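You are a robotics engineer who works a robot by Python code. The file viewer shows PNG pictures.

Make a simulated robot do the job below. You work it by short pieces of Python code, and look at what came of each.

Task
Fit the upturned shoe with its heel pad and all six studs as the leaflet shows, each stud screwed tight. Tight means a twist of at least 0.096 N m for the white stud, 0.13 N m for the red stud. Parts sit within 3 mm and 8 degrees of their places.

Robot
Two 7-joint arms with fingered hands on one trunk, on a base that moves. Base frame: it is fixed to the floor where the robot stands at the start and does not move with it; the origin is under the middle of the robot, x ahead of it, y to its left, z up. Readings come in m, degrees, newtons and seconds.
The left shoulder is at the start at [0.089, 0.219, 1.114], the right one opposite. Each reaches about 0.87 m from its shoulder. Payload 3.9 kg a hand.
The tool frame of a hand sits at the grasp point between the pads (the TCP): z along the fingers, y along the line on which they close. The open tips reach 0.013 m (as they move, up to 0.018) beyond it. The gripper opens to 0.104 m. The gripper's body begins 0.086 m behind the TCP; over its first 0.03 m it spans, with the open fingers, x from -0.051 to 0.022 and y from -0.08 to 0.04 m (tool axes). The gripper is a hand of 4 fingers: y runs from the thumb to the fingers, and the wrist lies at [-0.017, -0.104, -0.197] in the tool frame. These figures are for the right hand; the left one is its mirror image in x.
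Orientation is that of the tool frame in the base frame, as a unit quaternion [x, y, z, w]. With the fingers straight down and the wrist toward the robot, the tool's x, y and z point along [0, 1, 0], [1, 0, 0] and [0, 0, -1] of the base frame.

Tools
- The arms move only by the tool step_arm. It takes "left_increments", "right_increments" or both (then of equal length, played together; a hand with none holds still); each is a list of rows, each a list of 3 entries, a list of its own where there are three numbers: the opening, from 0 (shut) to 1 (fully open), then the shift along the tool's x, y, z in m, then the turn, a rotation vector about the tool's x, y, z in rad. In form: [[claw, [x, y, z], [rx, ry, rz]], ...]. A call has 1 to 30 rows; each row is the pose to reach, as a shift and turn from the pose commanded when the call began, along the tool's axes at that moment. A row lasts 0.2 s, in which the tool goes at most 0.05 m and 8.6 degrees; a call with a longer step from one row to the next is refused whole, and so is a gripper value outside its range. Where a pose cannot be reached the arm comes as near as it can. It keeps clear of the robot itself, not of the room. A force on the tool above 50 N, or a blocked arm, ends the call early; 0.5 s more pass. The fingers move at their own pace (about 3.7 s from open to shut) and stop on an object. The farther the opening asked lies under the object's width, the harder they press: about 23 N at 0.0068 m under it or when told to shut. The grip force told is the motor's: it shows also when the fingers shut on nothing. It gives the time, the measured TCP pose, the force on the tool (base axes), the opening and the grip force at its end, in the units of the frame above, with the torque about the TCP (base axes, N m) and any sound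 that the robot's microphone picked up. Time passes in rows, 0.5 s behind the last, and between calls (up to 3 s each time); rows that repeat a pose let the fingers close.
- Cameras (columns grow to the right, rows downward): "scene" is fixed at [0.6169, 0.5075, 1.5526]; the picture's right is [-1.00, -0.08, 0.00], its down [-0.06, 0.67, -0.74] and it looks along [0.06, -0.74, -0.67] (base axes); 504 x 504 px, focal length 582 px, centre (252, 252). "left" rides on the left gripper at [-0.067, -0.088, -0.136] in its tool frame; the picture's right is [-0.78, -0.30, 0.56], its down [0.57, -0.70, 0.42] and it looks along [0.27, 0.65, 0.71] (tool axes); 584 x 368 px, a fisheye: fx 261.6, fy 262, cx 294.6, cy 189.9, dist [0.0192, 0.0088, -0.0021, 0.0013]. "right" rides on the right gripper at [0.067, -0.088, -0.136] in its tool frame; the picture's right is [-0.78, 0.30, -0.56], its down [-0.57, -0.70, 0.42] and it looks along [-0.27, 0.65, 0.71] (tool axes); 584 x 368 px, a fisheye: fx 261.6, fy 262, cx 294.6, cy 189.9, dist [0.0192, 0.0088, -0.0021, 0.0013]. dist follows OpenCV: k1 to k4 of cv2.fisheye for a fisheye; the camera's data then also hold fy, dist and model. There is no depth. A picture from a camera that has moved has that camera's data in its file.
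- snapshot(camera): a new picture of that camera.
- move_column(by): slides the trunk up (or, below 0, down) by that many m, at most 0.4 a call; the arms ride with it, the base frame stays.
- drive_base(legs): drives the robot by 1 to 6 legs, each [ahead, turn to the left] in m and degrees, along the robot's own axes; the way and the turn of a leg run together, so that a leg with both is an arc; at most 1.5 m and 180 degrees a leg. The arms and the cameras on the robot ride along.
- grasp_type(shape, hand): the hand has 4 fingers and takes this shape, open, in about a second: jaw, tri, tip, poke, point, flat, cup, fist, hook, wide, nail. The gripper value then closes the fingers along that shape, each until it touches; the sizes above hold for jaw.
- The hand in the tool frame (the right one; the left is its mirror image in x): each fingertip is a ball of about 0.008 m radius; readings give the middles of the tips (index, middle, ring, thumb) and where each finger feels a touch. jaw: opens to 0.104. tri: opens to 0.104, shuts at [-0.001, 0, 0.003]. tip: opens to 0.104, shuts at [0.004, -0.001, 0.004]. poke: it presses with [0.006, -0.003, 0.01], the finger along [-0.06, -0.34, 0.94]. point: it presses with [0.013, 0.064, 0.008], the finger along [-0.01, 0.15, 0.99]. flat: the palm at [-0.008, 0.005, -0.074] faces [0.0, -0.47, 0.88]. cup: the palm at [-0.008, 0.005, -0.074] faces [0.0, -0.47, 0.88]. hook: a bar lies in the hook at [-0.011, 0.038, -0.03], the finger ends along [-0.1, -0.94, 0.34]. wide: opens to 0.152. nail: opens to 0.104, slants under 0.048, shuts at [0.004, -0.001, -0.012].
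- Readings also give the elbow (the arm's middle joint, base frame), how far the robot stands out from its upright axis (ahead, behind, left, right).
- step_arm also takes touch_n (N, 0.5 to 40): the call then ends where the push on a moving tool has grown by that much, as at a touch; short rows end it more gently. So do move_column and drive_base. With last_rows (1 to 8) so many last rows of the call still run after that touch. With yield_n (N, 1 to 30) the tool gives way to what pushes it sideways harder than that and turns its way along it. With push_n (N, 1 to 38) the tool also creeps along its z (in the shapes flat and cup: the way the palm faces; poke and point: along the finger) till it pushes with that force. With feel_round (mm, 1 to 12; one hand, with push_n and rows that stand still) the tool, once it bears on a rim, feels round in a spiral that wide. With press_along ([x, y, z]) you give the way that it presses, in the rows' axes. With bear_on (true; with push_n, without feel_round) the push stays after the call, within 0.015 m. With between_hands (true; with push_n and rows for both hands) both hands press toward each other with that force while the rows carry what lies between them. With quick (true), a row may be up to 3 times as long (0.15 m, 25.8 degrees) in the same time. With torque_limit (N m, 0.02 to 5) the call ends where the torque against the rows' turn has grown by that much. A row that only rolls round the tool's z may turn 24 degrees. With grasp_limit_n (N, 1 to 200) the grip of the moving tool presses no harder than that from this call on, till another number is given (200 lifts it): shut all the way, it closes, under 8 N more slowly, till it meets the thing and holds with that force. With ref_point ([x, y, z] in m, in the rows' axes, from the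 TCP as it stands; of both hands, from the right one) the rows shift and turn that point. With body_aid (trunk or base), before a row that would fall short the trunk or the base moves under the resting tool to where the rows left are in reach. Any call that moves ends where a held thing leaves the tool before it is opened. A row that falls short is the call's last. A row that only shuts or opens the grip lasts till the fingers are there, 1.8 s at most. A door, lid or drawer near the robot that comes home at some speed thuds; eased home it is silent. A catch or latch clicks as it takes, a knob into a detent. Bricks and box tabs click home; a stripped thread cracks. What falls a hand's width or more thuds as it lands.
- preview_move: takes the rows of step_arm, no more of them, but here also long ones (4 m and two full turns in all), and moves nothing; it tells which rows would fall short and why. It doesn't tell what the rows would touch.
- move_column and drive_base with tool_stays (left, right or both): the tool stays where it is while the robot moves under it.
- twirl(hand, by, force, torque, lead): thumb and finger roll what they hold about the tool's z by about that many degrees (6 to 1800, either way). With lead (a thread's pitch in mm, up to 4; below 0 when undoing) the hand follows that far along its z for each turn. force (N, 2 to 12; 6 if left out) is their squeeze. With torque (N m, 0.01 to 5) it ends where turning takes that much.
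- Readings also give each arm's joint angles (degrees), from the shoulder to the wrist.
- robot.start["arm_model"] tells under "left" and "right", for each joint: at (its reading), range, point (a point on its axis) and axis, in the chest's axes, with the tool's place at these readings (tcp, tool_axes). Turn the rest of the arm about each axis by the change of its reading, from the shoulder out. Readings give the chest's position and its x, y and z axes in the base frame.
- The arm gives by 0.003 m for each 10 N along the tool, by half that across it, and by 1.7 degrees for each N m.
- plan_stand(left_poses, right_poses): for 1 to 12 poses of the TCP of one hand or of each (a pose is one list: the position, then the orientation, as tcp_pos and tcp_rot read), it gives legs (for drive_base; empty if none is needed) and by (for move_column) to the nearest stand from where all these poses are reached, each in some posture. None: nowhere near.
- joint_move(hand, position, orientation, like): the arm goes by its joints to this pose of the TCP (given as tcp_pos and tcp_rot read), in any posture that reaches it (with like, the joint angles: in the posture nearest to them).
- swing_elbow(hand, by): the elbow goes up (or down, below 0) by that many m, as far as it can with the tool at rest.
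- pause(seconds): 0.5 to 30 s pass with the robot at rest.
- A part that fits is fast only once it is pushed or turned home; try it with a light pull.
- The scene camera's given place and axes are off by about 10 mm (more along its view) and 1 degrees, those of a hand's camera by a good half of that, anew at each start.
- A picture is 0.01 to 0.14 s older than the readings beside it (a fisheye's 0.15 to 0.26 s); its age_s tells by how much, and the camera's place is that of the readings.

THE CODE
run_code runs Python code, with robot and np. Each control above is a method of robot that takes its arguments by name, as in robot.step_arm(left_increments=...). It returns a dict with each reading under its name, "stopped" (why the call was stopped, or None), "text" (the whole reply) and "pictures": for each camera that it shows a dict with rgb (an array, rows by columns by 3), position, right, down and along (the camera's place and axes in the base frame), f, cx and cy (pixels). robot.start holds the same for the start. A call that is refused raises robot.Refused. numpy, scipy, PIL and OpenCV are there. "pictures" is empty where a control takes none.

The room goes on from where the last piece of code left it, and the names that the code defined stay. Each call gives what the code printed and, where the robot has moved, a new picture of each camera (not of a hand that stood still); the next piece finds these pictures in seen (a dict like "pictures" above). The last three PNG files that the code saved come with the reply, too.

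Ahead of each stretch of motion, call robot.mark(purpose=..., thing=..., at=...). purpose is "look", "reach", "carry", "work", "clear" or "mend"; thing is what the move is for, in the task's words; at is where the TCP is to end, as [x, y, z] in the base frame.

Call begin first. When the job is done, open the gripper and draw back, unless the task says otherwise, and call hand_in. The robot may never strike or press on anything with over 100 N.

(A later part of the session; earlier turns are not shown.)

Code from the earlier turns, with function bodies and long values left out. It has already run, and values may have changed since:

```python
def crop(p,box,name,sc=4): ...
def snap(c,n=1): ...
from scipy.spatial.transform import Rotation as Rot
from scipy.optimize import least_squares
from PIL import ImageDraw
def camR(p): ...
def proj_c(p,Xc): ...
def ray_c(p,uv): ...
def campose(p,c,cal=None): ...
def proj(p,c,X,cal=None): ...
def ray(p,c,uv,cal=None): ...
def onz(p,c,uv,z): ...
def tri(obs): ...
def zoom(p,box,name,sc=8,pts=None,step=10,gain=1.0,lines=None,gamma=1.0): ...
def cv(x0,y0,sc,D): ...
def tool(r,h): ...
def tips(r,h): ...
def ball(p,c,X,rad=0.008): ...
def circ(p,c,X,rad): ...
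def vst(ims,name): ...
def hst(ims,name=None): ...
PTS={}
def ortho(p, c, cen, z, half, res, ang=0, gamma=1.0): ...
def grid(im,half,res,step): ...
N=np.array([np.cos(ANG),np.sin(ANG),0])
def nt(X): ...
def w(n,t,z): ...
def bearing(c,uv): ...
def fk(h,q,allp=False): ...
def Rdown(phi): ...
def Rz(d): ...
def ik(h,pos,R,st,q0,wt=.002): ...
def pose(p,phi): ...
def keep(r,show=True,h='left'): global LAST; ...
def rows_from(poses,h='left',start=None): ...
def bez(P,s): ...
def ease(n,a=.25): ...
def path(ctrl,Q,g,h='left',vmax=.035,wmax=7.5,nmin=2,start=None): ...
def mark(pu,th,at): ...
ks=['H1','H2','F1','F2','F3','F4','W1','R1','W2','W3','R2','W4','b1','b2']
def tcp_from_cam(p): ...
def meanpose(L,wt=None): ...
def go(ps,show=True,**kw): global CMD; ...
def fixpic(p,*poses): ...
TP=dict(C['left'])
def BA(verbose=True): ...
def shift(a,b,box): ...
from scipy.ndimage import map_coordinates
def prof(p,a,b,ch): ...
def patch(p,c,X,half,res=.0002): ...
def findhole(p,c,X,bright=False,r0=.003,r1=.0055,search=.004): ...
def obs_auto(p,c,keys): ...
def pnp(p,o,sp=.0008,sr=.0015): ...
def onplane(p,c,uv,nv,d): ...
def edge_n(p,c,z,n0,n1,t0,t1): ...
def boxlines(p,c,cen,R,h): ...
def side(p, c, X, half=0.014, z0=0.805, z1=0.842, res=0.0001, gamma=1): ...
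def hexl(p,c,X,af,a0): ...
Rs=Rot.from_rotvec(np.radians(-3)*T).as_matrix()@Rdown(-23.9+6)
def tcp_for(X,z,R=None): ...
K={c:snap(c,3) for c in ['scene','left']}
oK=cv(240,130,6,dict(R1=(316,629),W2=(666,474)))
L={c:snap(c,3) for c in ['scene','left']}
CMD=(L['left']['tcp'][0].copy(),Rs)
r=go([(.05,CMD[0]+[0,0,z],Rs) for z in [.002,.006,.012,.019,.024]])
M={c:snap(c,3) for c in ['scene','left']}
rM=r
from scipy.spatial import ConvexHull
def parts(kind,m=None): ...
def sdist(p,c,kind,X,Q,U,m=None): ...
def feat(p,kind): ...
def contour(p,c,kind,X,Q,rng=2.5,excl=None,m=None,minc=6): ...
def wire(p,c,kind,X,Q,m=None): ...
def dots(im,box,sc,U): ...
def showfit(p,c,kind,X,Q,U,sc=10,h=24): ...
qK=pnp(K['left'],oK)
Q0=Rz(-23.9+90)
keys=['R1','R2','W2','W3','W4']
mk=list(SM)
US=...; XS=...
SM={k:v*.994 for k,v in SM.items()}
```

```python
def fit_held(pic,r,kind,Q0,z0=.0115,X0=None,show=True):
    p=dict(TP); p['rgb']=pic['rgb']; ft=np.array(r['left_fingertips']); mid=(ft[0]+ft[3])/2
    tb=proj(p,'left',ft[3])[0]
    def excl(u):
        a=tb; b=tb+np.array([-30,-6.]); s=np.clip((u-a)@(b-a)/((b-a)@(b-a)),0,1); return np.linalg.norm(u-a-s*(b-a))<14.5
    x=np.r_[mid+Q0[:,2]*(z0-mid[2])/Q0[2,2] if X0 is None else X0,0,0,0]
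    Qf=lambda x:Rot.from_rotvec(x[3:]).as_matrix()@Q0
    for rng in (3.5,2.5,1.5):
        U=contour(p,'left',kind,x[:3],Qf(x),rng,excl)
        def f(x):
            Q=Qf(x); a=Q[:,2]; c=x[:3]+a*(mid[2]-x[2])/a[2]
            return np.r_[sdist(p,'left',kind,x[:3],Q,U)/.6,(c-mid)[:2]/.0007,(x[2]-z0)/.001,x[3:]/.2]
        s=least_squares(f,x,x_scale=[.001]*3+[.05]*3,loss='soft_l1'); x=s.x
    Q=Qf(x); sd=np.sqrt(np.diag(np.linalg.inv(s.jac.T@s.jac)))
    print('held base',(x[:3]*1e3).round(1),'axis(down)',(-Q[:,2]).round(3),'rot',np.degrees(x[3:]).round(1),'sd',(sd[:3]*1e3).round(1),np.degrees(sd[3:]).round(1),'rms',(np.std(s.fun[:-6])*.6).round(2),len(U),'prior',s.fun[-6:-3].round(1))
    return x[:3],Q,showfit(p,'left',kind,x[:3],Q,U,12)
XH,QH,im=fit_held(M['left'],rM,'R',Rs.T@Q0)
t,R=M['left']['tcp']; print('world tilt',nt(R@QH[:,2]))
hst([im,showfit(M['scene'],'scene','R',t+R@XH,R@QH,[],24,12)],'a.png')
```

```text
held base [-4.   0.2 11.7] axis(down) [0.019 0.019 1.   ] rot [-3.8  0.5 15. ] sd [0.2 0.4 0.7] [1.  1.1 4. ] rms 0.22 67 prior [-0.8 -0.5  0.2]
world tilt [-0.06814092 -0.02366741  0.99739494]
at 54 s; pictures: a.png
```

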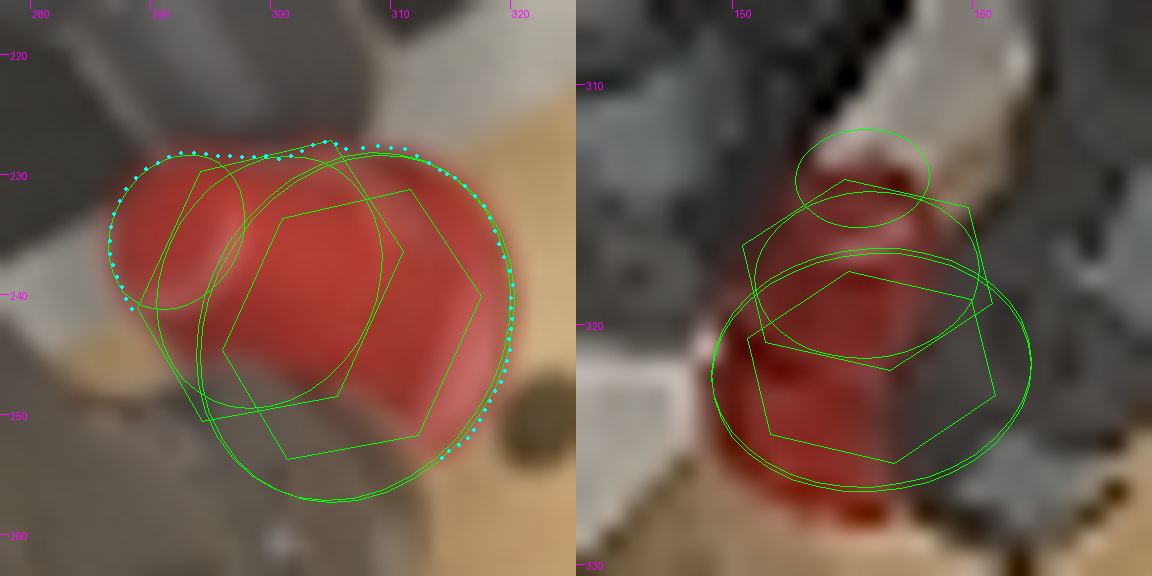

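```python
def over(k,h,R,XH,QH,sh=.005):
    tip=XH-QH[:,2]*sh
    return PTS[k]+[0,0,h-sh]-R@tip
def settle(ps,n=1): return ps+[ps[-1]]*n
Ri=Rdown(-23.9); tg=over('H1',.022,Ri,XH,QH); print(tg)
CMD=(M['left']['tcp'][0].copy(),Rs)
r=go(settle(path([[CMD[0][0],CMD[0][1],1.0],tg+.03*N+[0,0,.04],tg],Ri,.05,vmax=.03,start=CMD)))
def look(r,n=3,useCMD=True):
    P={c:snap(c,n) for c in ['scene','left']}; P['left']=fixpic(P['left'],tool(r,'left'),*([CMD] if useCMD else [])); return P
P=look(r); rP=r
XH,QH,im=fit_held(P['left'],r,'R',QH,X0=XH)
o=obs_auto(P['left'],'left',['H1','H2','F1','F2','F4','b1','b2']); q=pnp(P['left'],o); t,R=q['tcp']; print('actual-cmd',(t-CMD[0])*1e3)
print('tip off',(t+R@(XH-QH[:,2]*.005)-PTS['H1'])*1e3)
hst([im,showfit(P['scene'],'scene','R',t+R@XH,R@QH,[],16,18)],'a.png')
zoom(P['left'],(270,110,520,330),'b.png',4,o.values(),gamma=.8)
```

```text
[ 0.69725159 -0.06146441  0.98461685]
t 56.9 stopped None | tcp [ 0.6973 -0.0615  0.9851] nt [0.6624 0.2263 0.9851] phi -23.57 zax [ 0.0028 -0.0006 -1.    ]
    {'wrist_force': [-0.1, -0.3, 0.2], 'torque': [0.03, 0.03, 0.0], 'finger_gap': 0.0165, 'gripper_force': 7.5, 'shape': 'tip', 'fingertips': [[-0.0076, 0.0124, 0.0034], [0.0111, -0.002, -0.0573], [0.0302, -0.0051, -0.0636], [0.0, -0.0138, 0.0015]], 'touch': [[-0.0054, 0.0074, 0.003], None, None, [-0.001, -0.0066, 0.0015]], 'joint angles': [53.9, 69.0, -40.9, 114.5, 58.0, -79.8, 54.2], 'elbow': [0.4608, 0.3005, 1.0813], "joints allow a turn about the tool's z of": [140.0, -150.0]} {}
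    meas-cmd mm [array([ 0. , -0. ,  0.5])] [array([-0.03, -0.16,  0.33])]
held base [-4.6 -0.8 11.2] axis(down) [ 0.019 -0.005  1.   ] rot [ 1.3 -0.  -3.5] sd [0.2 0.4 0.7] [1.  1.  3.5] rms 0.19 69 prior [-1.3 -0.1 -0.3]
H1 [ 0.1 -1.1  0. ] 41; H2 [-0.5 -0.5  0. ] 47; F1 [-0.7 -1.7  0. ] 37; F2 [-1.1 -1.9  0. ] 47; F4 [-1.5 -1.5  0. ] 56; b1 [-1.1 -0.5  0. ] 72; b2 [-1.7 -0.9  0. ] 76; 
pnp [ 1.11  1.02 -1.43] [-0.02 -0.07  0.12] res px [ 0.1  0.5  0.1 -0.1 -0.   0.2 -0.1 -0.  -0.1 -0.3 -0.1 -0.1 -0.2 -0.2]
actual-cmd [ 0.79133309  0.59055794 -1.21072377]
tip off [-0.35527559  0.53776601 16.32016367]
at 57 s; pictures: scene, left, a.png, b.png
```

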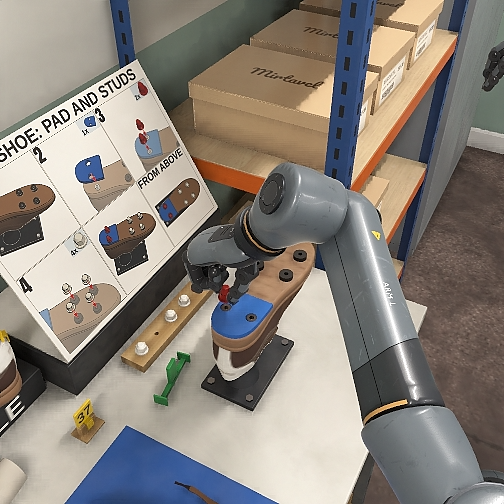

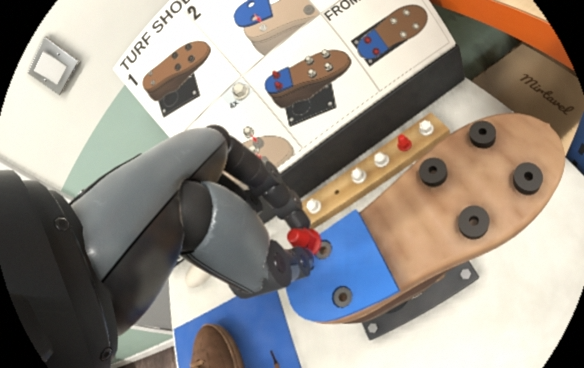

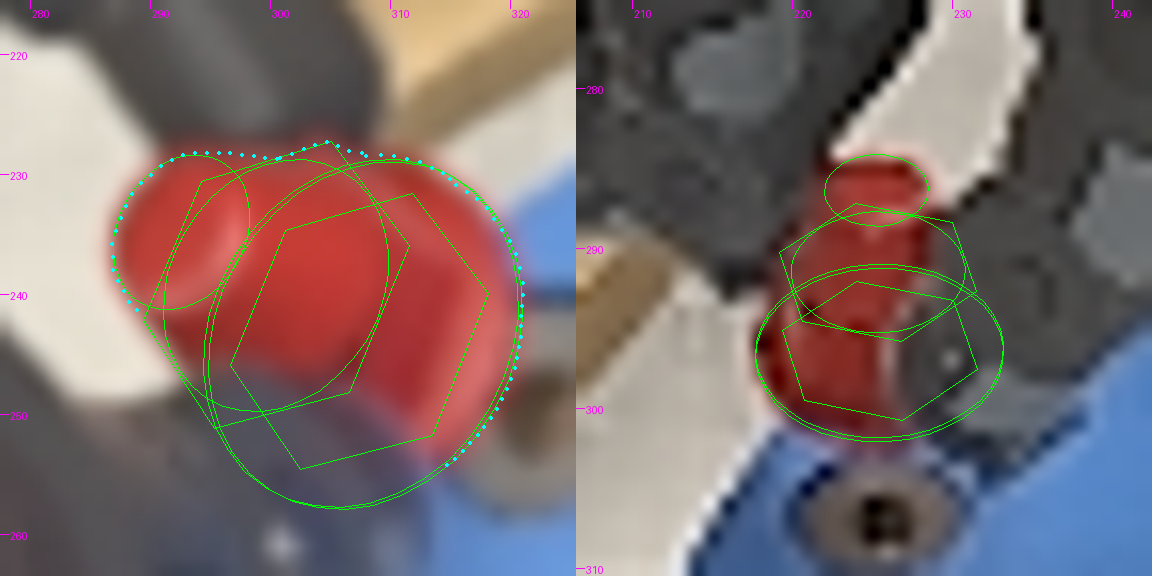

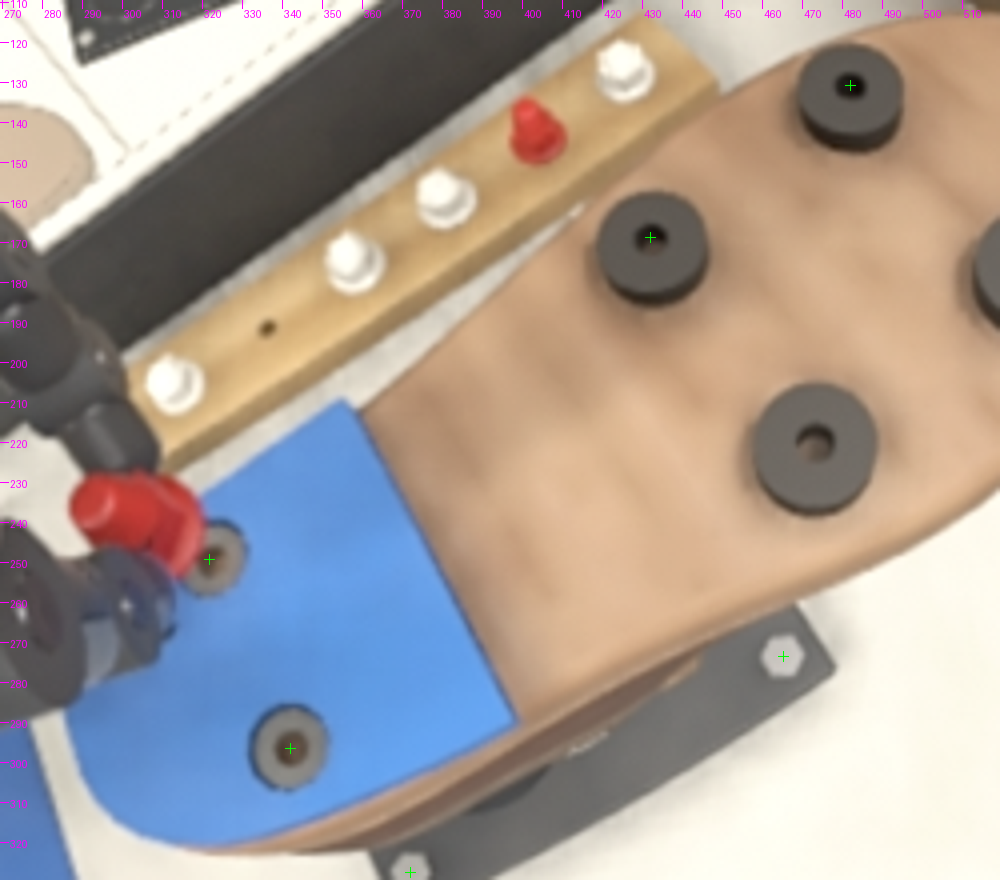

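```python
CMD=(t.copy(),Ri); tg=over('H1',0,Ri,XH,QH); tg[:2]=t[:2]+[.0003,-.0005]
r=go([(.05,tg+[0,0,z],Ri) for z in [.017,.013,.0105,.0085,.007,.0055,.004,.0025,.001,0]],touch_n=1.5)
def where(r,k,keys,kind,n=3):
    global XH,QH,P,q
    P=look(r,n,False); o=obs_auto(P['left'],'left',keys); q=pnp(P['left'],o); t,R=q['tcp']
    XH,QH,im=fit_held(P['left'],r,kind,QH,X0=XH)
    print('flange base vs socket (n,t,z) mm',(nt(t+R@XH-PTS[k])*1e3).round(1),'tilt',nt(R@QH[:,2]).round(3),'tcp',t.round(4))
    hst([im,showfit(P['scene'],'scene',kind,t+R@XH,R@QH,[],16,18)],'a.png'); return t,R
t,R=where(r,'H1',['H2','F1','F2','F4','b1','b2'],'R')
PR=snap('right',4); zoom(PR,(60,0,130,60),'b.png',10,gamma=.7)
```

```text
t 59.2 stopped stopped in row 9 (left hand): the force on the tool changed by as much as was asked; the commanded pose now lies on the row's line, as far along as the tool got | tcp [ 0.6969 -0.0618  0.9671] nt [0.6622 0.2258 0.9671] phi -23.57 zax [ 0.0017  0.0011 -1.    ]
    {'wrist_force': [-0.9, 1.3, 1.1], 'torque': [-0.03, 0.01, -0.03], 'finger_gap': 0.0144, 'gripper_force': 7.3, 'shape': 'tip', 'fingertips': [[-0.0076, 0.0124, 0.0034], [0.0111, -0.002, -0.0573], [0.0302, -0.0051, -0.0636], [0.0, -0.0138, 0.0015]], 'touch': [[-0.0059, 0.0064, 0.0027], None, None, [-0.0019, -0.0068, 0.0034]], 'joint angles': [52.3, 68.7, -41.6, 114.6, 56.2, -78.4, 54.6], 'elbow': [0.4576, 0.299, 1.0722], "joints allow a turn about the tool's z of": [140.0, -150.0]} {'stopped in row 9 (left hand)': "the force on the tool changed by as much as was asked; the commanded pose now lies on the row's line, as far along as the tool got"}
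    meas-cmd mm [array([-1.4, -0.4,  5. ])] [array([ 0.06, -0.1 ,  0.33])]
H2 [-0.7  0.3  0. ] 49; F1 [-0.5 -0.5  0. ] 38; F2 [-0.7 -0.7  0. ] 45; F4 [-1.1 -0.3  0. ] 53; b1 [-0.9  0.3  0. ] 71; b2 [-0.9 -0.1  0. ] 74; 
pnp [ 0.99 -0.07 -0.81] [ 0.02 -0.    0.01] res px [-0.  -0.1  0.1  0.3  0.   0.1 -0.1 -0.3 -0.  -0.1  0.   0. ]
held base [-5.1 -0.9 11.4] axis(down) [-0.015 -0.013  1.   ] rot [ 0.5 -2.1 14.3] sd [0.2 0.4 0.7] [1.1 1.1 3.6] rms 0.2 73 prior [-1.7 -0.1 -0.1]
flange base vs socket (n,t,z) mm [-0.4 -0.9  4.8] tilt [0.011 0.013 1.   ] tcp [ 0.698  -0.0615  0.9671]
at 59 s; pictures: scene, left, a.png, b.png
```

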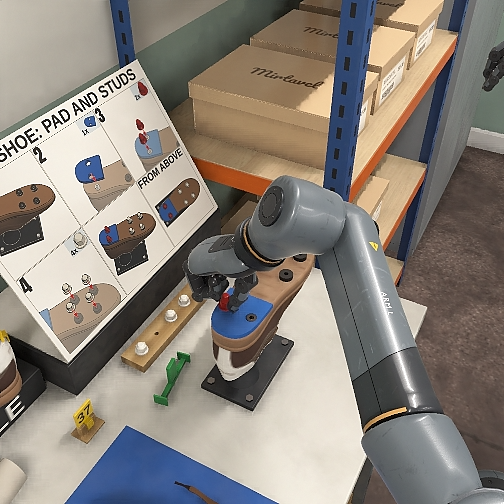

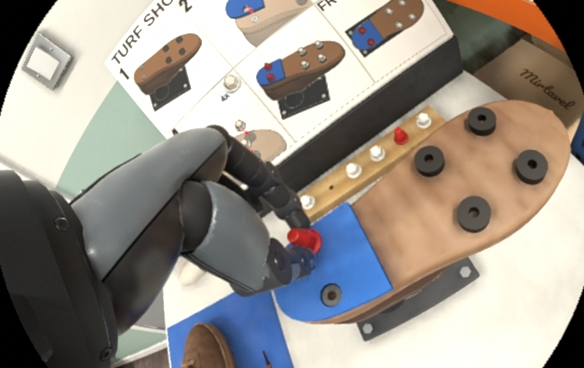

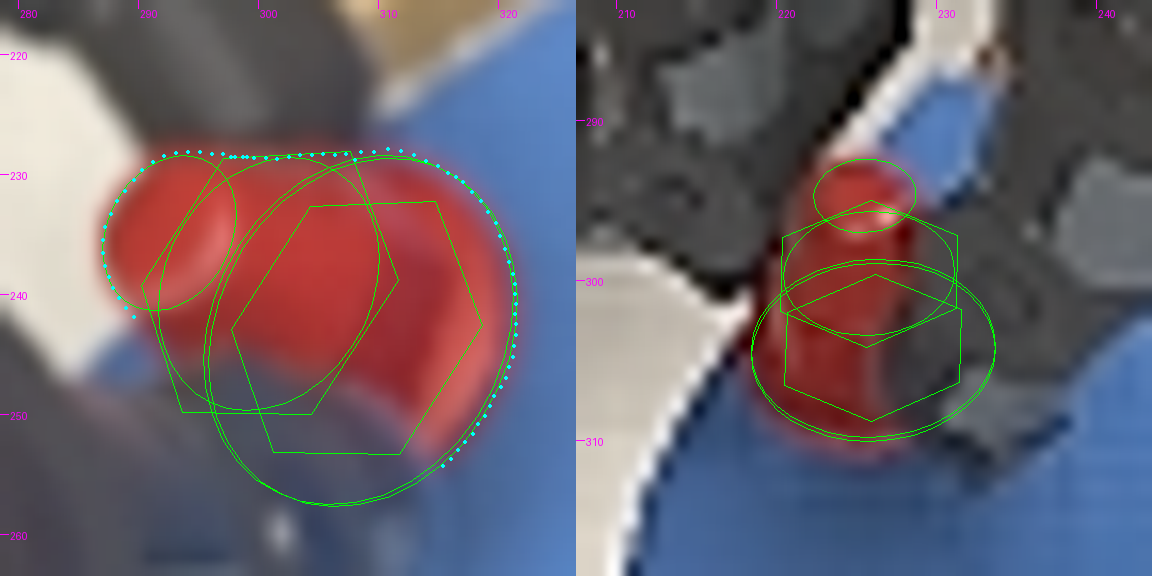

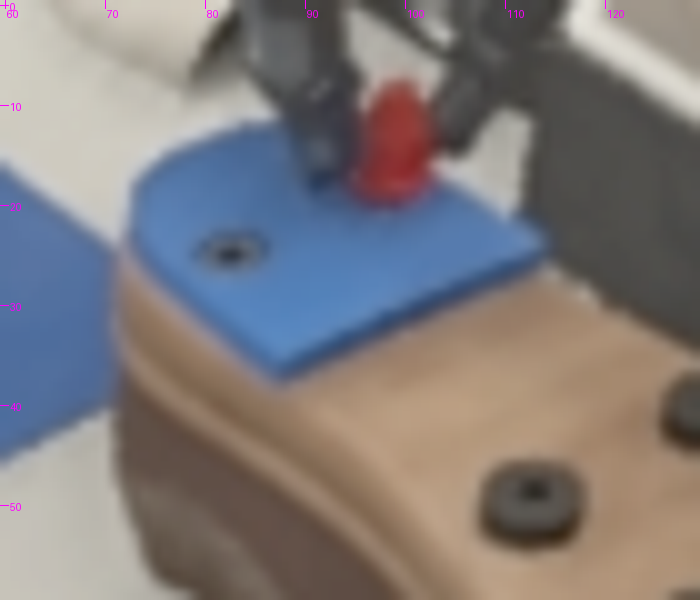

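```python
mark('work','red stud',over('H1',0,Ri,XH,QH))
ref=[-.0046,-.0008,0.]
r=robot.step_arm(left_increments=[[.05,[0,0,0],[0,0,float(np.radians(a))]] for a in [0,4,12,22,34,46,58,68,75,75]],push_n=2.5,ref_point=ref,torque_limit=.15); keep(r)
t,R=where(r,'H1',['H2','F1','F2','F4'],'R')
PR=snap('right',4); zoom(PR,(60,0,130,60),'b.png',10,gamma=.7)
```

```text
t 61.4 stopped None | tcp [ 0.6993 -0.0673  0.9673] nt [0.6666 0.2218 0.9673] phi -98.95 zax [ 0.002  -0.0002 -1.    ]
    {'wrist_force': [-0.4, 0.9, 0.9], 'torque': [0.03, -0.03, 0.01], 'finger_gap': 0.0144, 'gripper_force': 7.2, 'shape': 'tip', 'fingertips': [[-0.0076, 0.0124, 0.0034], [0.0111, -0.002, -0.0573], [0.0302, -0.0051, -0.0636], [-0.0005, -0.0144, 0.0027]], 'touch': [[-0.0065, 0.0066, 0.0029], None, None, [-0.0014, -0.0067, 0.0029]], 'joint angles': [57.7, 59.7, -32.8, 86.6, 102.1, -83.1, -39.9], 'elbow': [0.4784, 0.2594, 1.0717], "joints allow a turn about the tool's z of": [60.0, -230.0]} {}
H2 [-0.3 -0.3  0. ] 77; F1 [-3.5 -0.7  0. ] 41; F2 [-3.9 -0.5  0. ] 33; F4 [-3.7  1.3  0. ] 40; 
pnp [ 1.64  0.07 -0.77] [-0.05  0.03  0.56] res px [ 1.5 -0.8 -0.7  0.9 -0.5  0.6 -1.1  0.1]
held base [-5.2 -1.1 11.1] axis(down) [-0.016 -0.038  0.999] rot [ 1.4 -0.2  5.4] sd [0.2 0.4 0.7] [1.1 1.1 3. ] rms 0.17 69 prior [-1.5  0.3 -0.4]
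flange base vs socket (n,t,z) mm [ 0.3 -0.5  5. ] tilt [ 0.024 -0.032  0.999] tcp [ 0.701  -0.0676  0.967 ]
at 61 s; pictures: scene, left, a.png, b.png
```

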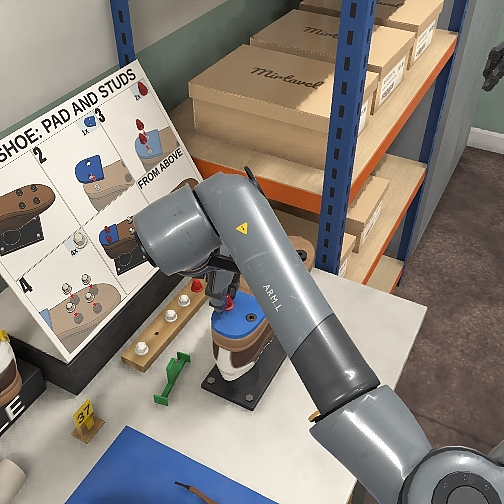

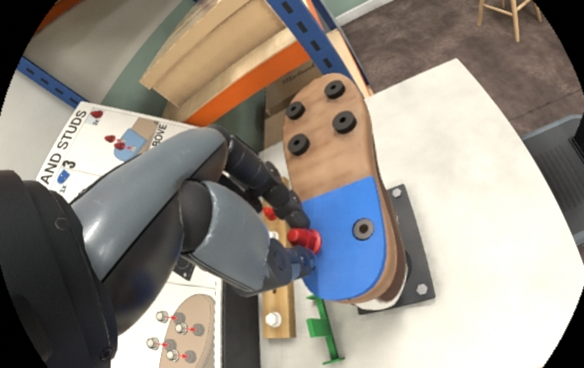

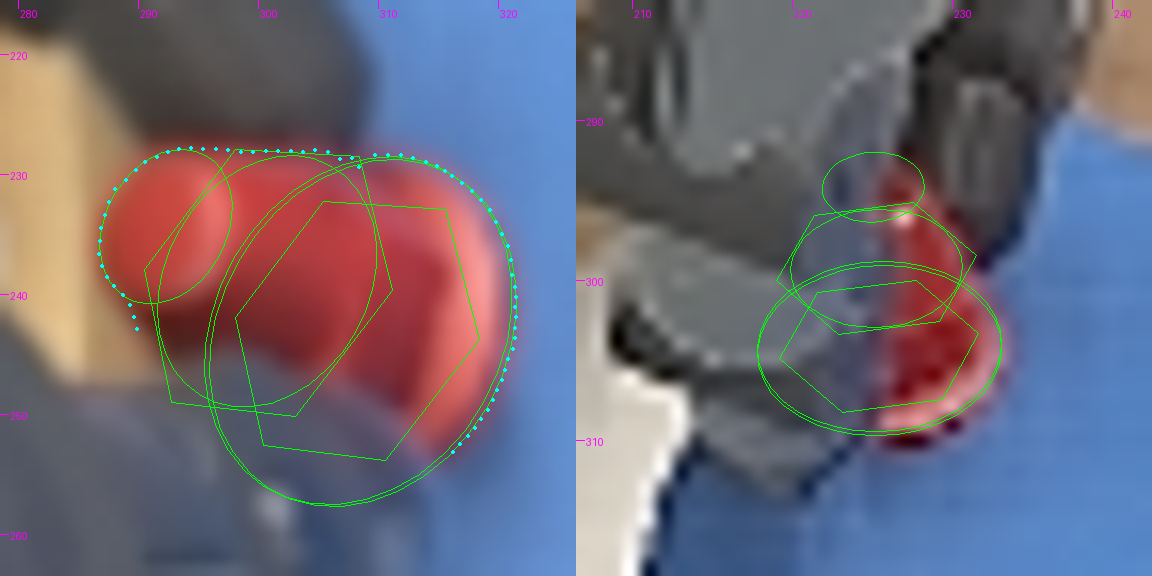

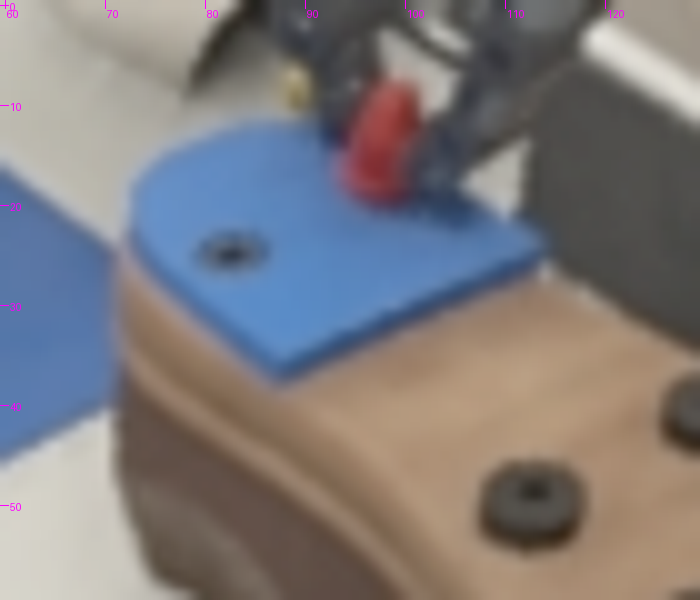

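```python
P1=P; z1=t[2]
r=robot.step_arm(left_increments=[[.05,[0,0,-z],[0,0,0]] for z in [.0005,.001,.0015,.0015,.0015,.0015]],touch_n=2.5); keep(r)
t,R=where(r,'H1',['H2','F1','F2','F4'],'R')
hst([zoom(p['left'],(270,205,390,275),None,5) for p in (P1,P)],'b.png')
hst([zoom(p['scene'],(205,280,265,325),None,10) for p in (P1,P)],'c.png')
```

```text
t 63.2 stopped stopped in row 6 (left hand): the force on the tool changed by as much as was asked; the commanded pose now lies on the row's line, as far along as the tool got | tcp [ 0.6996 -0.0671  0.9676] nt [0.6668 0.2221 0.9676] phi -98.83 zax [ 0.002  -0.0002 -1.    ]
    {'wrist_force': [-1.3, 0.5, -1.7], 'mean force': [-1.83, 0.71, -1.14], 'torque': [0.04, 0.0, 0.0], 'finger_gap': 0.0144, 'gripper_force': 7.0, 'shape': 'tip', 'fingertips': [[-0.0076, 0.0124, 0.0034], [0.0111, -0.002, -0.0573], [0.0302, -0.0051, -0.0636], [-0.0005, -0.0144, 0.0027]], 'touch': [[-0.007, 0.0071, 0.003], None, None, [-0.0013, -0.0068, 0.0034]], 'joint angles': [57.7, 59.8, -32.8, 86.6, 102.0, -83.0, -39.7], 'elbow': [0.4784, 0.2594, 1.0717], "joints allow a turn about the tool's z of": [60.0, -230.0]} {'stopped in row 6 (left hand)': "the force on the tool changed by as much as was asked; the commanded pose now lies on the row's line, as far along as the tool got"}
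H2 [-0.3 -0.3  0. ] 75; F1 [-0.5 -0.9  0. ] 39; F2 [-0.5 -0.9  0. ] 33; F4 [-0.5 -0.3  0. ] 40; 
pnp [ 0.37  0.15 -0.38] [0.01 0.01 0.03] res px [ 0.  -0.1  0.   0.2  0.   0.1 -0.1 -0.1]
held base [-5.7 -1.2 11.2] axis(down) [-0.012 -0.033  0.999] rot [-0.3  0.3 -3.2] sd [0.2 0.4 0.7] [1.1 1.  3.3] rms 0.19 71 prior [-2.3  0.1 -0.3]
flange base vs socket (n,t,z) mm [-0.8  0.2  5.7] tilt [ 0.019 -0.029  0.999] tcp [ 0.7007 -0.0667  0.9678]
at 63 s; pictures: scene, a.png, b.png, c.png
```

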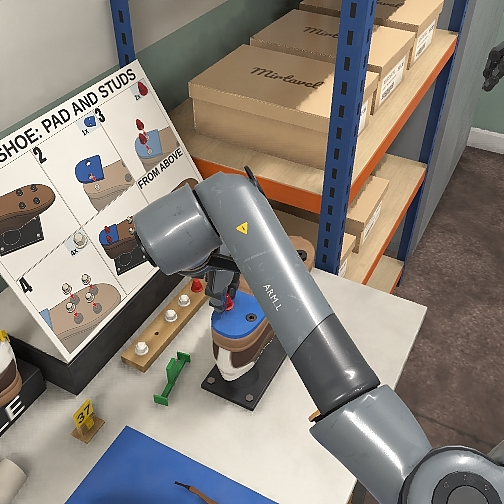

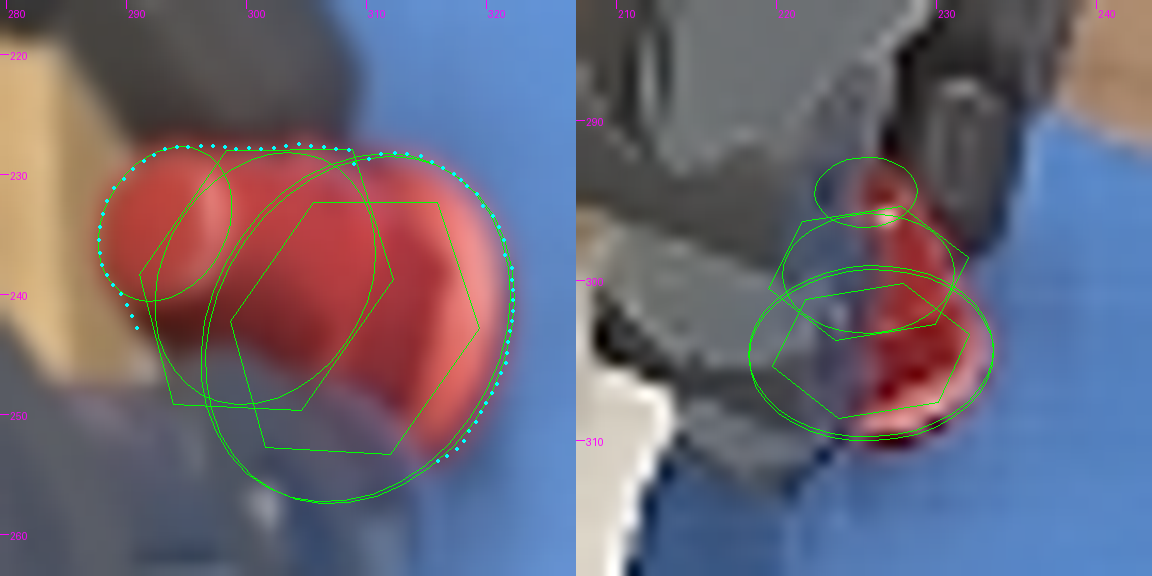

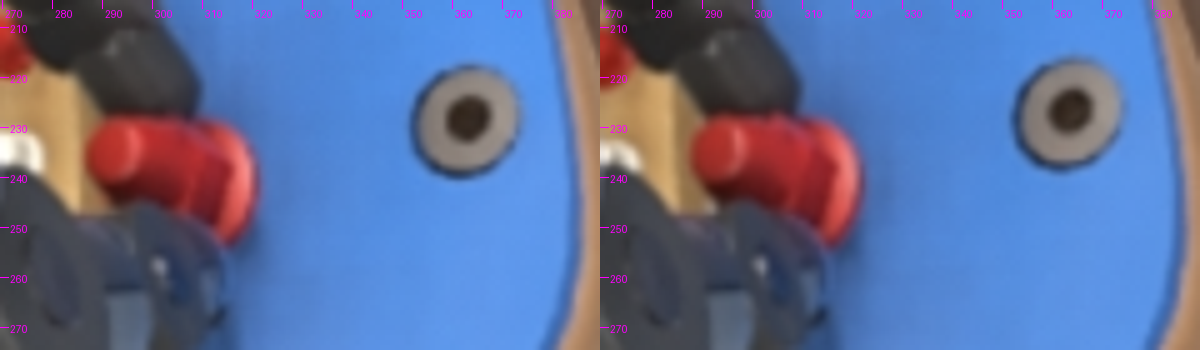

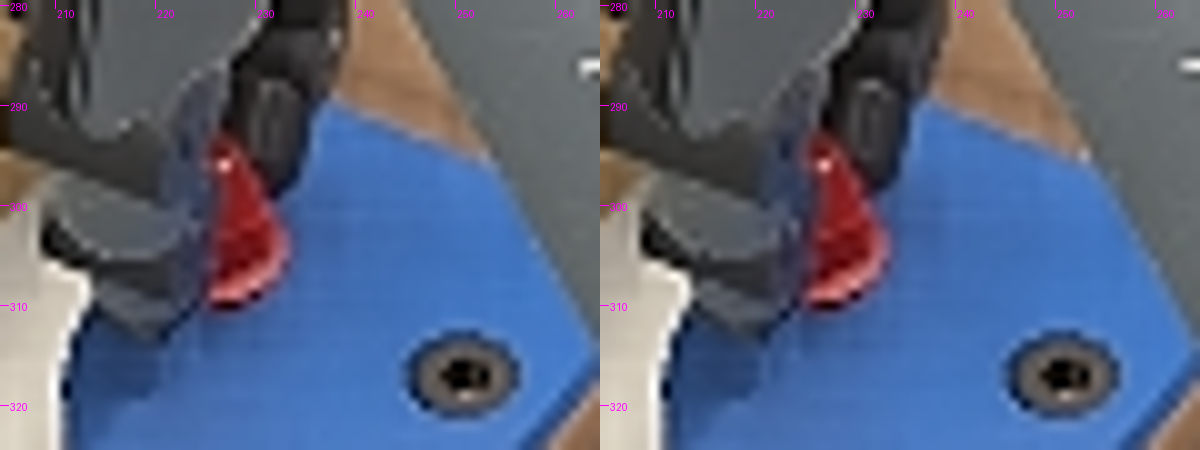

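```python
P1=P; t1=t.copy()
r=keep(robot.twirl(hand='left',by=360,force=6,torque=.155,lead=1.6)); print(r['text'])
P=look(r,3,False); o=obs_auto(P['left'],'left',['H2','F1','F2','F4']); q=pnp(P['left'],o); t,R=q['tcp']; print((t-t1)*1e3)
def fit_seated(q,k,kind,r=None,z0=.003,show=True):
    excl=None
    if r is not None:
        tb=proj(TP,'left',np.array(r['left_fingertips'][3]))[0]
        def excl(u):
            a=tb; b=tb+np.array([-30,-6.]); s=np.clip((u-a)@(b-a)/((b-a)@(b-a)),0,1); return np.linalg.norm(u-a-s*(b-a))<14.5
    best=None
    for a0 in (0,20,40):
        x=np.array([0,0,z0,a0*1e-3])
        for rng in (3.5,2):
            U=contour(q,'left',kind,PTS[k]+x[:3],Rz(x[3]*1e3),rng,excl)
            s=least_squares(lambda x:np.r_[sdist(q,'left',kind,PTS[k]+x[:3],Rz(x[3]*1e3),U)/.6,x[:2]/.0002],x,x_scale=.001,loss='soft_l1'); x=s.x
        if best is None or s.cost/len(U)<best[0]: best=(s.cost/len(U),x,U)
    c,x,U=best; print(k,'seated fit mm',(x*1e3).round(2),'cost',round(c,3),len(U))
    return x,showfit(q,'left',kind,PTS[k]+x[:3],Rz(x[3]*1e3),U,12)
x,im=fit_seated(q,'H1','R',r); im.save('a.png')
hst([zoom(p['left'],(270,205,390,275),None,5) for p in (P1,P)],'b.png')
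hst([zoom(p['scene'],(205,280,265,325),None,10) for p in (P1,P)],'c.png')
```

```text
t 87.9 stopped None | tcp [ 0.6937 -0.0636  0.9675] nt [0.66   0.2229 0.9675] phi -98.60 zax [ 0.004  -0.0003 -1.    ]
    {'wrist_force': [-0.1, -0.1, -0.8], 'mean force': [0.21, 0.65, -0.2], 'torque': [0.01, -0.04, -0.01], 'finger_gap': 0.0227, 'gripper_force': 0.1, 'shape': 'tip', 'fingertips': [[-0.0082, 0.0181, 0.0041], [0.0106, -0.0036, -0.046], [0.0298, -0.0063, -0.0553], [0.0003, -0.0197, 0.0029]], 'joint angles': [57.2, 61.8, -33.7, 89.3, 103.3, -81.6, -38.6], 'elbow': [0.4742, 0.2699, 1.0714]} {'fingers rolled': 360.0, 'strokes': 3}
t: 87.9
left_tcp_pos: [0.6937, -0.0636, 0.9675]
left_tcp_rot: [0.997, -0.075, 0.002, 0.0]
left_wrist_force: [-0.1, -0.1, -0.8]
left_mean force: [0.21, 0.65, -0.2]
left_torque: [0.01, -0.04, -0.01]
left_finger_gap: 0.0227
left_gripper_force: 0.1
left_shape: tip
left_fingertips: [[-0.0082, 0.0181, 0.0041], [0.0106, -0.0036, -0.046], [0.0298, -0.0063, -0.0553], [0.0003, -0.0197, 0.0029]]
left_joint angles: [57.2, 61.8, -33.7, 89.3, 103.3, -81.6, -38.6]
left_elbow: [0.4742, 0.2699, 1.0714]
right_tcp_pos: [0.2524, -0.3798, 1.1407]
right_tcp_rot: [0.841, 0.541, 0.0, 0.001]
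right_wrist_force: [0.0, -0.2, -0.2]
right_mean force: [0.07, -0.08, 0.16]
right_torque: [0.02, -0.02, 0.01]
right_finger_gap: 0.1037
right_gripper_force: 0.0
right_shape: jaw
right_fingertips: [[0.0114, 0.0598, 0.003], [-0.011, 0.0594, 0.0041], [-0.0348, 0.0603, -0.0002], [-0.0001, -0.0597, 0.0007]]
right_joint angles: [19.9, 88.9, 35.0, 126.4, -82.8, 106.0, -138.3]
right_elbow: [-0.0586, -0.5215, 1.1224]
trunk travel left (down, up): [-0.554, 0.386]
robot x, y, heading: [0.0373, -0.0078, -24.5]
stands out: [0.674, 0.235, 0.509, 0.579]
chest position: [0.0388, -0.0086, 1.0999]
chest axes: [[0.9105, -0.4136, -0.0001], [0.4136, 0.9105, 0.0], [0.0001, -0.0001, 1.0]]
fingers rolled: 360.0
strokes: 3
H2 [0.5 0.3 0. ] 61; F1 [ 0.5 -0.9  0. ] 41; F2 [ 0.1 -1.5  0. ] 35; F4 [-0.1 -0.7  0. ] 45; 
pnp [-0.33 -0.67 -0.99] [ 0.05 -0.01  0.03] res px [-0.1 -0.2  0.2  0.1  0.1  0.3 -0.1 -0. ]
[-7.53613251  2.46183785 -0.37375076]
H1 seated fit mm [-0.39 -0.1   4.37 27.45] cost 0.121 66
at 88 s; pictures: scene, left, a.png, b.png, c.png
```

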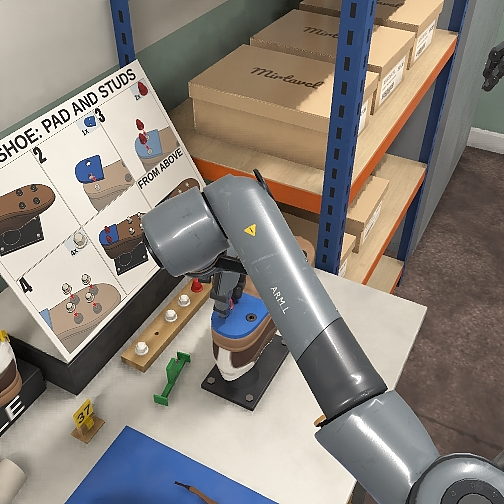

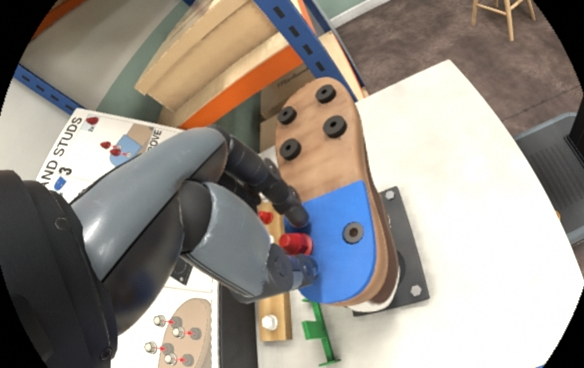

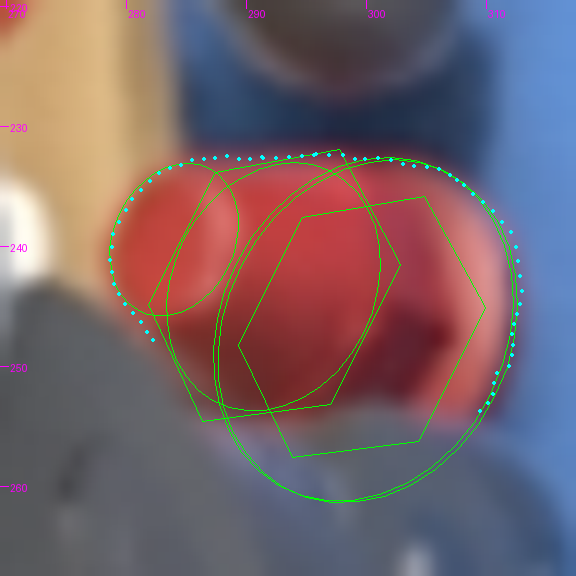

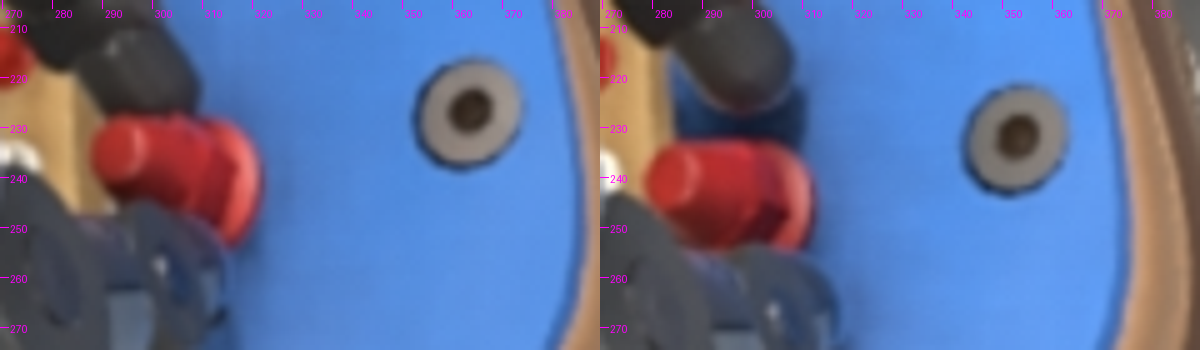

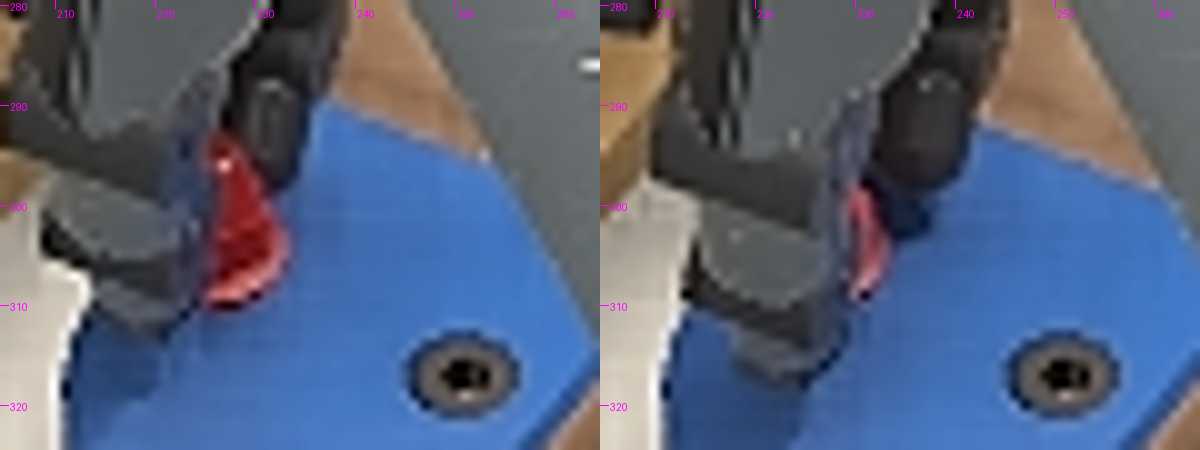

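```python
print('stud in tool',R.T@(PTS['H1']+[0,0,x[2]]-t))
d=R.T@(PTS['H1']+[0,0,x[2]]-t)-np.array([-.0035,-.0008,.0105]); print(d)
g=r['left_finger_gap']/.104
r=keep(robot.step_arm(left_increments=[[float(g),[float(v) for v in d*s],[0,0,0]] for s in (.5,1)]))
P1=P; t1=t+R@d
r=keep(robot.twirl(hand='left',by=480,force=6,torque=.155,lead=1.0))
P=look(r,3,False); o=obs_auto(P['left'],'left',['H2','F1','F2','F4']); q=pnp(P['left'],o); t,R=q['tcp']; print((t-t1)*1e3)
x,im=fit_seated(q,'H1','R',r); im.save('a.png'); print('stud in tool',R.T@(PTS['H1']+[0,0,x[2]]-t))
hst([zoom(p['left'],(270,205,390,275),None,5) for p in (P1,P)],'b.png')
hst([zoom(p['scene'],(205,280,265,325),None,10) for p in (P1,P)],'c.png')
```

```text
stud in tool [0.00282035 0.00051281 0.01212507]
[0.00632035 0.00131281 0.00162507]
t 88.8 stopped None | tcp [ 0.698  -0.067   0.9663] nt [0.6653 0.2215 0.9663] phi -98.60 zax [ 0.004  -0.0003 -1.    ]
    {'wrist_force': [1.0, 0.1, 0.5], 'torque': [-0.01, -0.02, -0.03], 'finger_gap': 0.023, 'gripper_force': 0.0, 'shape': 'tip', 'fingertips': [[-0.0082, 0.0181, 0.0041], [0.0112, -0.0028, -0.0457], [0.0301, -0.0066, -0.0544], [0.0003, -0.0197, 0.0029]], 'joint angles': [58.1, 60.7, -34.1, 87.2, 102.8, -81.9, -39.4], 'elbow': [0.476, 0.263, 1.0728], "joints allow a turn about the tool's z of": [60.0, -230.0]} {}
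t 140.8 stopped the grip shut on nothing | tcp [ 0.6998 -0.0574  0.9656] nt [0.6631 0.231  0.9656] phi -173.68 zax [ 0.0028  0.0002 -1.    ]
    {'wrist_force': [-0.7, 3.1, -0.2], 'mean force': [-1.07, 2.17, 0.53], 'torque': [0.05, -0.01, -0.01], 'finger_gap': 0.0003, 'gripper_force': 6.3, 'shape': 'tip', 'fingertips': [[-0.0069, 0.0015, 0.0034], [0.011, -0.0024, -0.0528], [0.0304, -0.0074, -0.0621], [0.0, -0.0079, 0.0017]], 'joint angles': [99.8, 35.3, -103.1, 31.3, 147.2, -115.0, -130.6], 'elbow': [0.4834, 0.0802, 1.1823]} {'fingers rolled': 370.0, 'strokes': 8}
H2 [ 0.1 -1.1  0. ] 128; F1 [-3.9  0.3  0. ] 2; F2 [ 3.5 -1.9  0. ] 16; F4 [ 3.9 -0.7  0. ] 1; 
pnp [0.62 1.25 0.62] [-0.02  0.07 -0.26] res px [-0.1 -0.2 -0.4  4.2  0.7 -2.6  0.  -2.1]
[1.79865122 9.91696062 0.7339465 ]
H1 seated fit mm [-0.    0.   -3.93  1.72] cost 0.002 5
stud in tool [0.00800329 0.0060065  0.01953208]
at 141 s; pictures: scene, left, a.png, b.png, c.png
```

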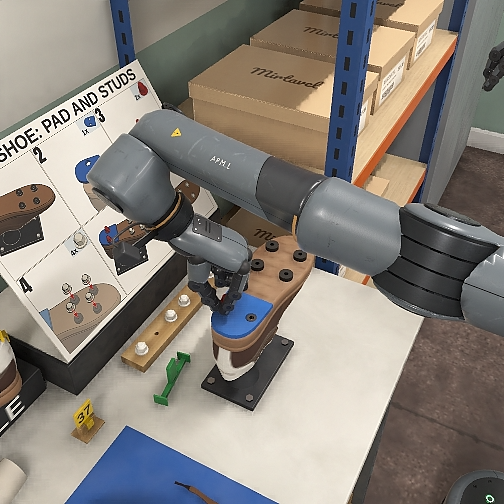

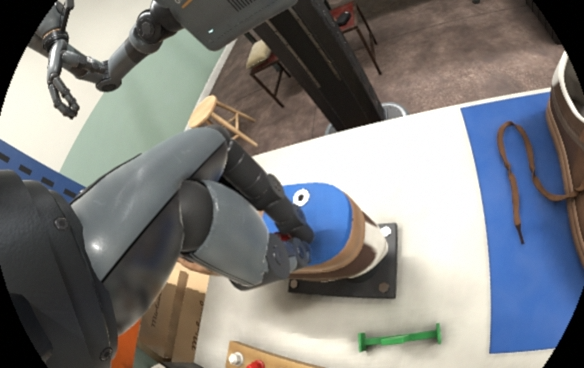

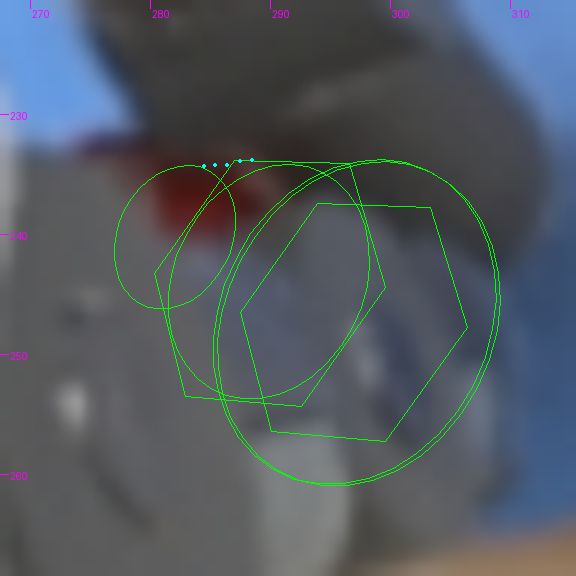

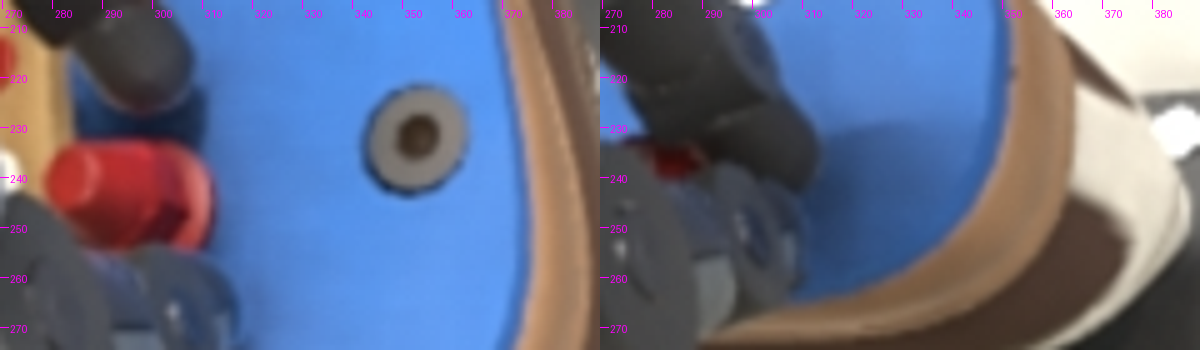

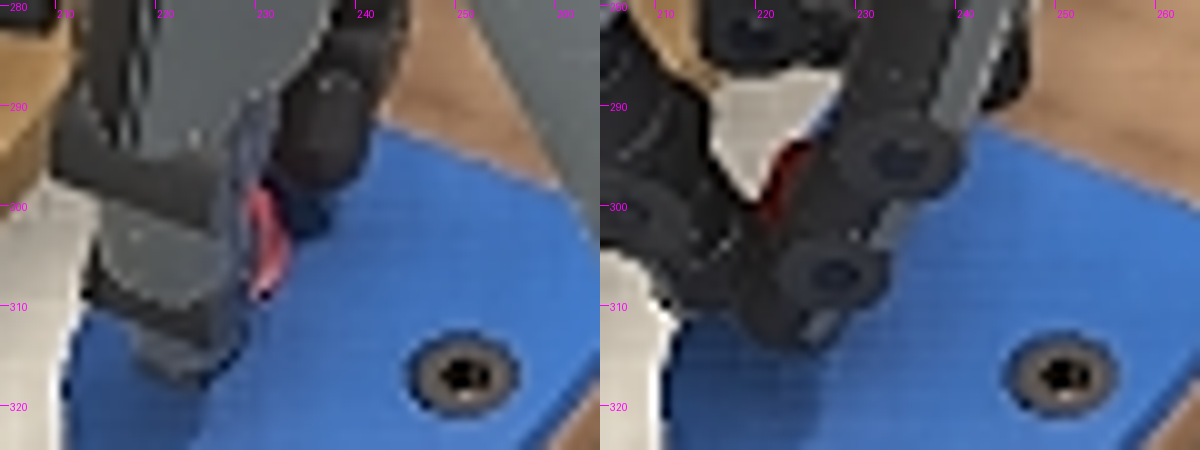

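```python
q=pnp(P['left'],{'H2':o['H2']}|obs_auto(P['left'],'left',['b1'])); t,R=q['tcp']
s=R.T@(PTS['H1']-t); print(s)
CMD=(t.copy(),Rdown(-173.7))
REF=np.array([-.0043,-.0008,0])
def axis_pose(k,phi,z,dxy=(0,0)): Q=Rdown(phi); return np.array([PTS[k][0]+dxy[0],PTS[k][1]+dxy[1],z])-Q@REF,Q
a=t+R@np.array([-.001,.001,-.001]); b=t+R@np.array([0,s[1],-.002]); c,_=axis_pose('H1',-173.7,.968)
ps=[(.3,a,CMD[1])]*2+[(.3,(a+b)/2,CMD[1]),(.3,b,CMD[1]),(.3,b,CMD[1]),(.3,(b+c)/2,CMD[1]),(.3,c,CMD[1])]+[(.3,*axis_pose('H1',-173.7+e*150,.968)) for e in ease(22,.15)]
print(robot.preview_move(left_increments=rows_from(ps,start=CMD))['text'])
```

```text
b1 [ 0.5 -0.5  0. ] 73; 
pnp [-0.51  0.72 -0.46] [-0.02  0.01 -0.  ] res px [ 0.2 -0.1 -0.2 -0. ]
[0.00756999 0.00487015 0.01453028]
every row is in reach
left fingertips at the last pose, as now bent (base frame): [[0.697, -0.07, 0.965], [0.7, -0.051, 1.022], [0.703, -0.032, 1.031], [0.691, -0.06, 0.967]]
at 141 s; pictures: scene
```

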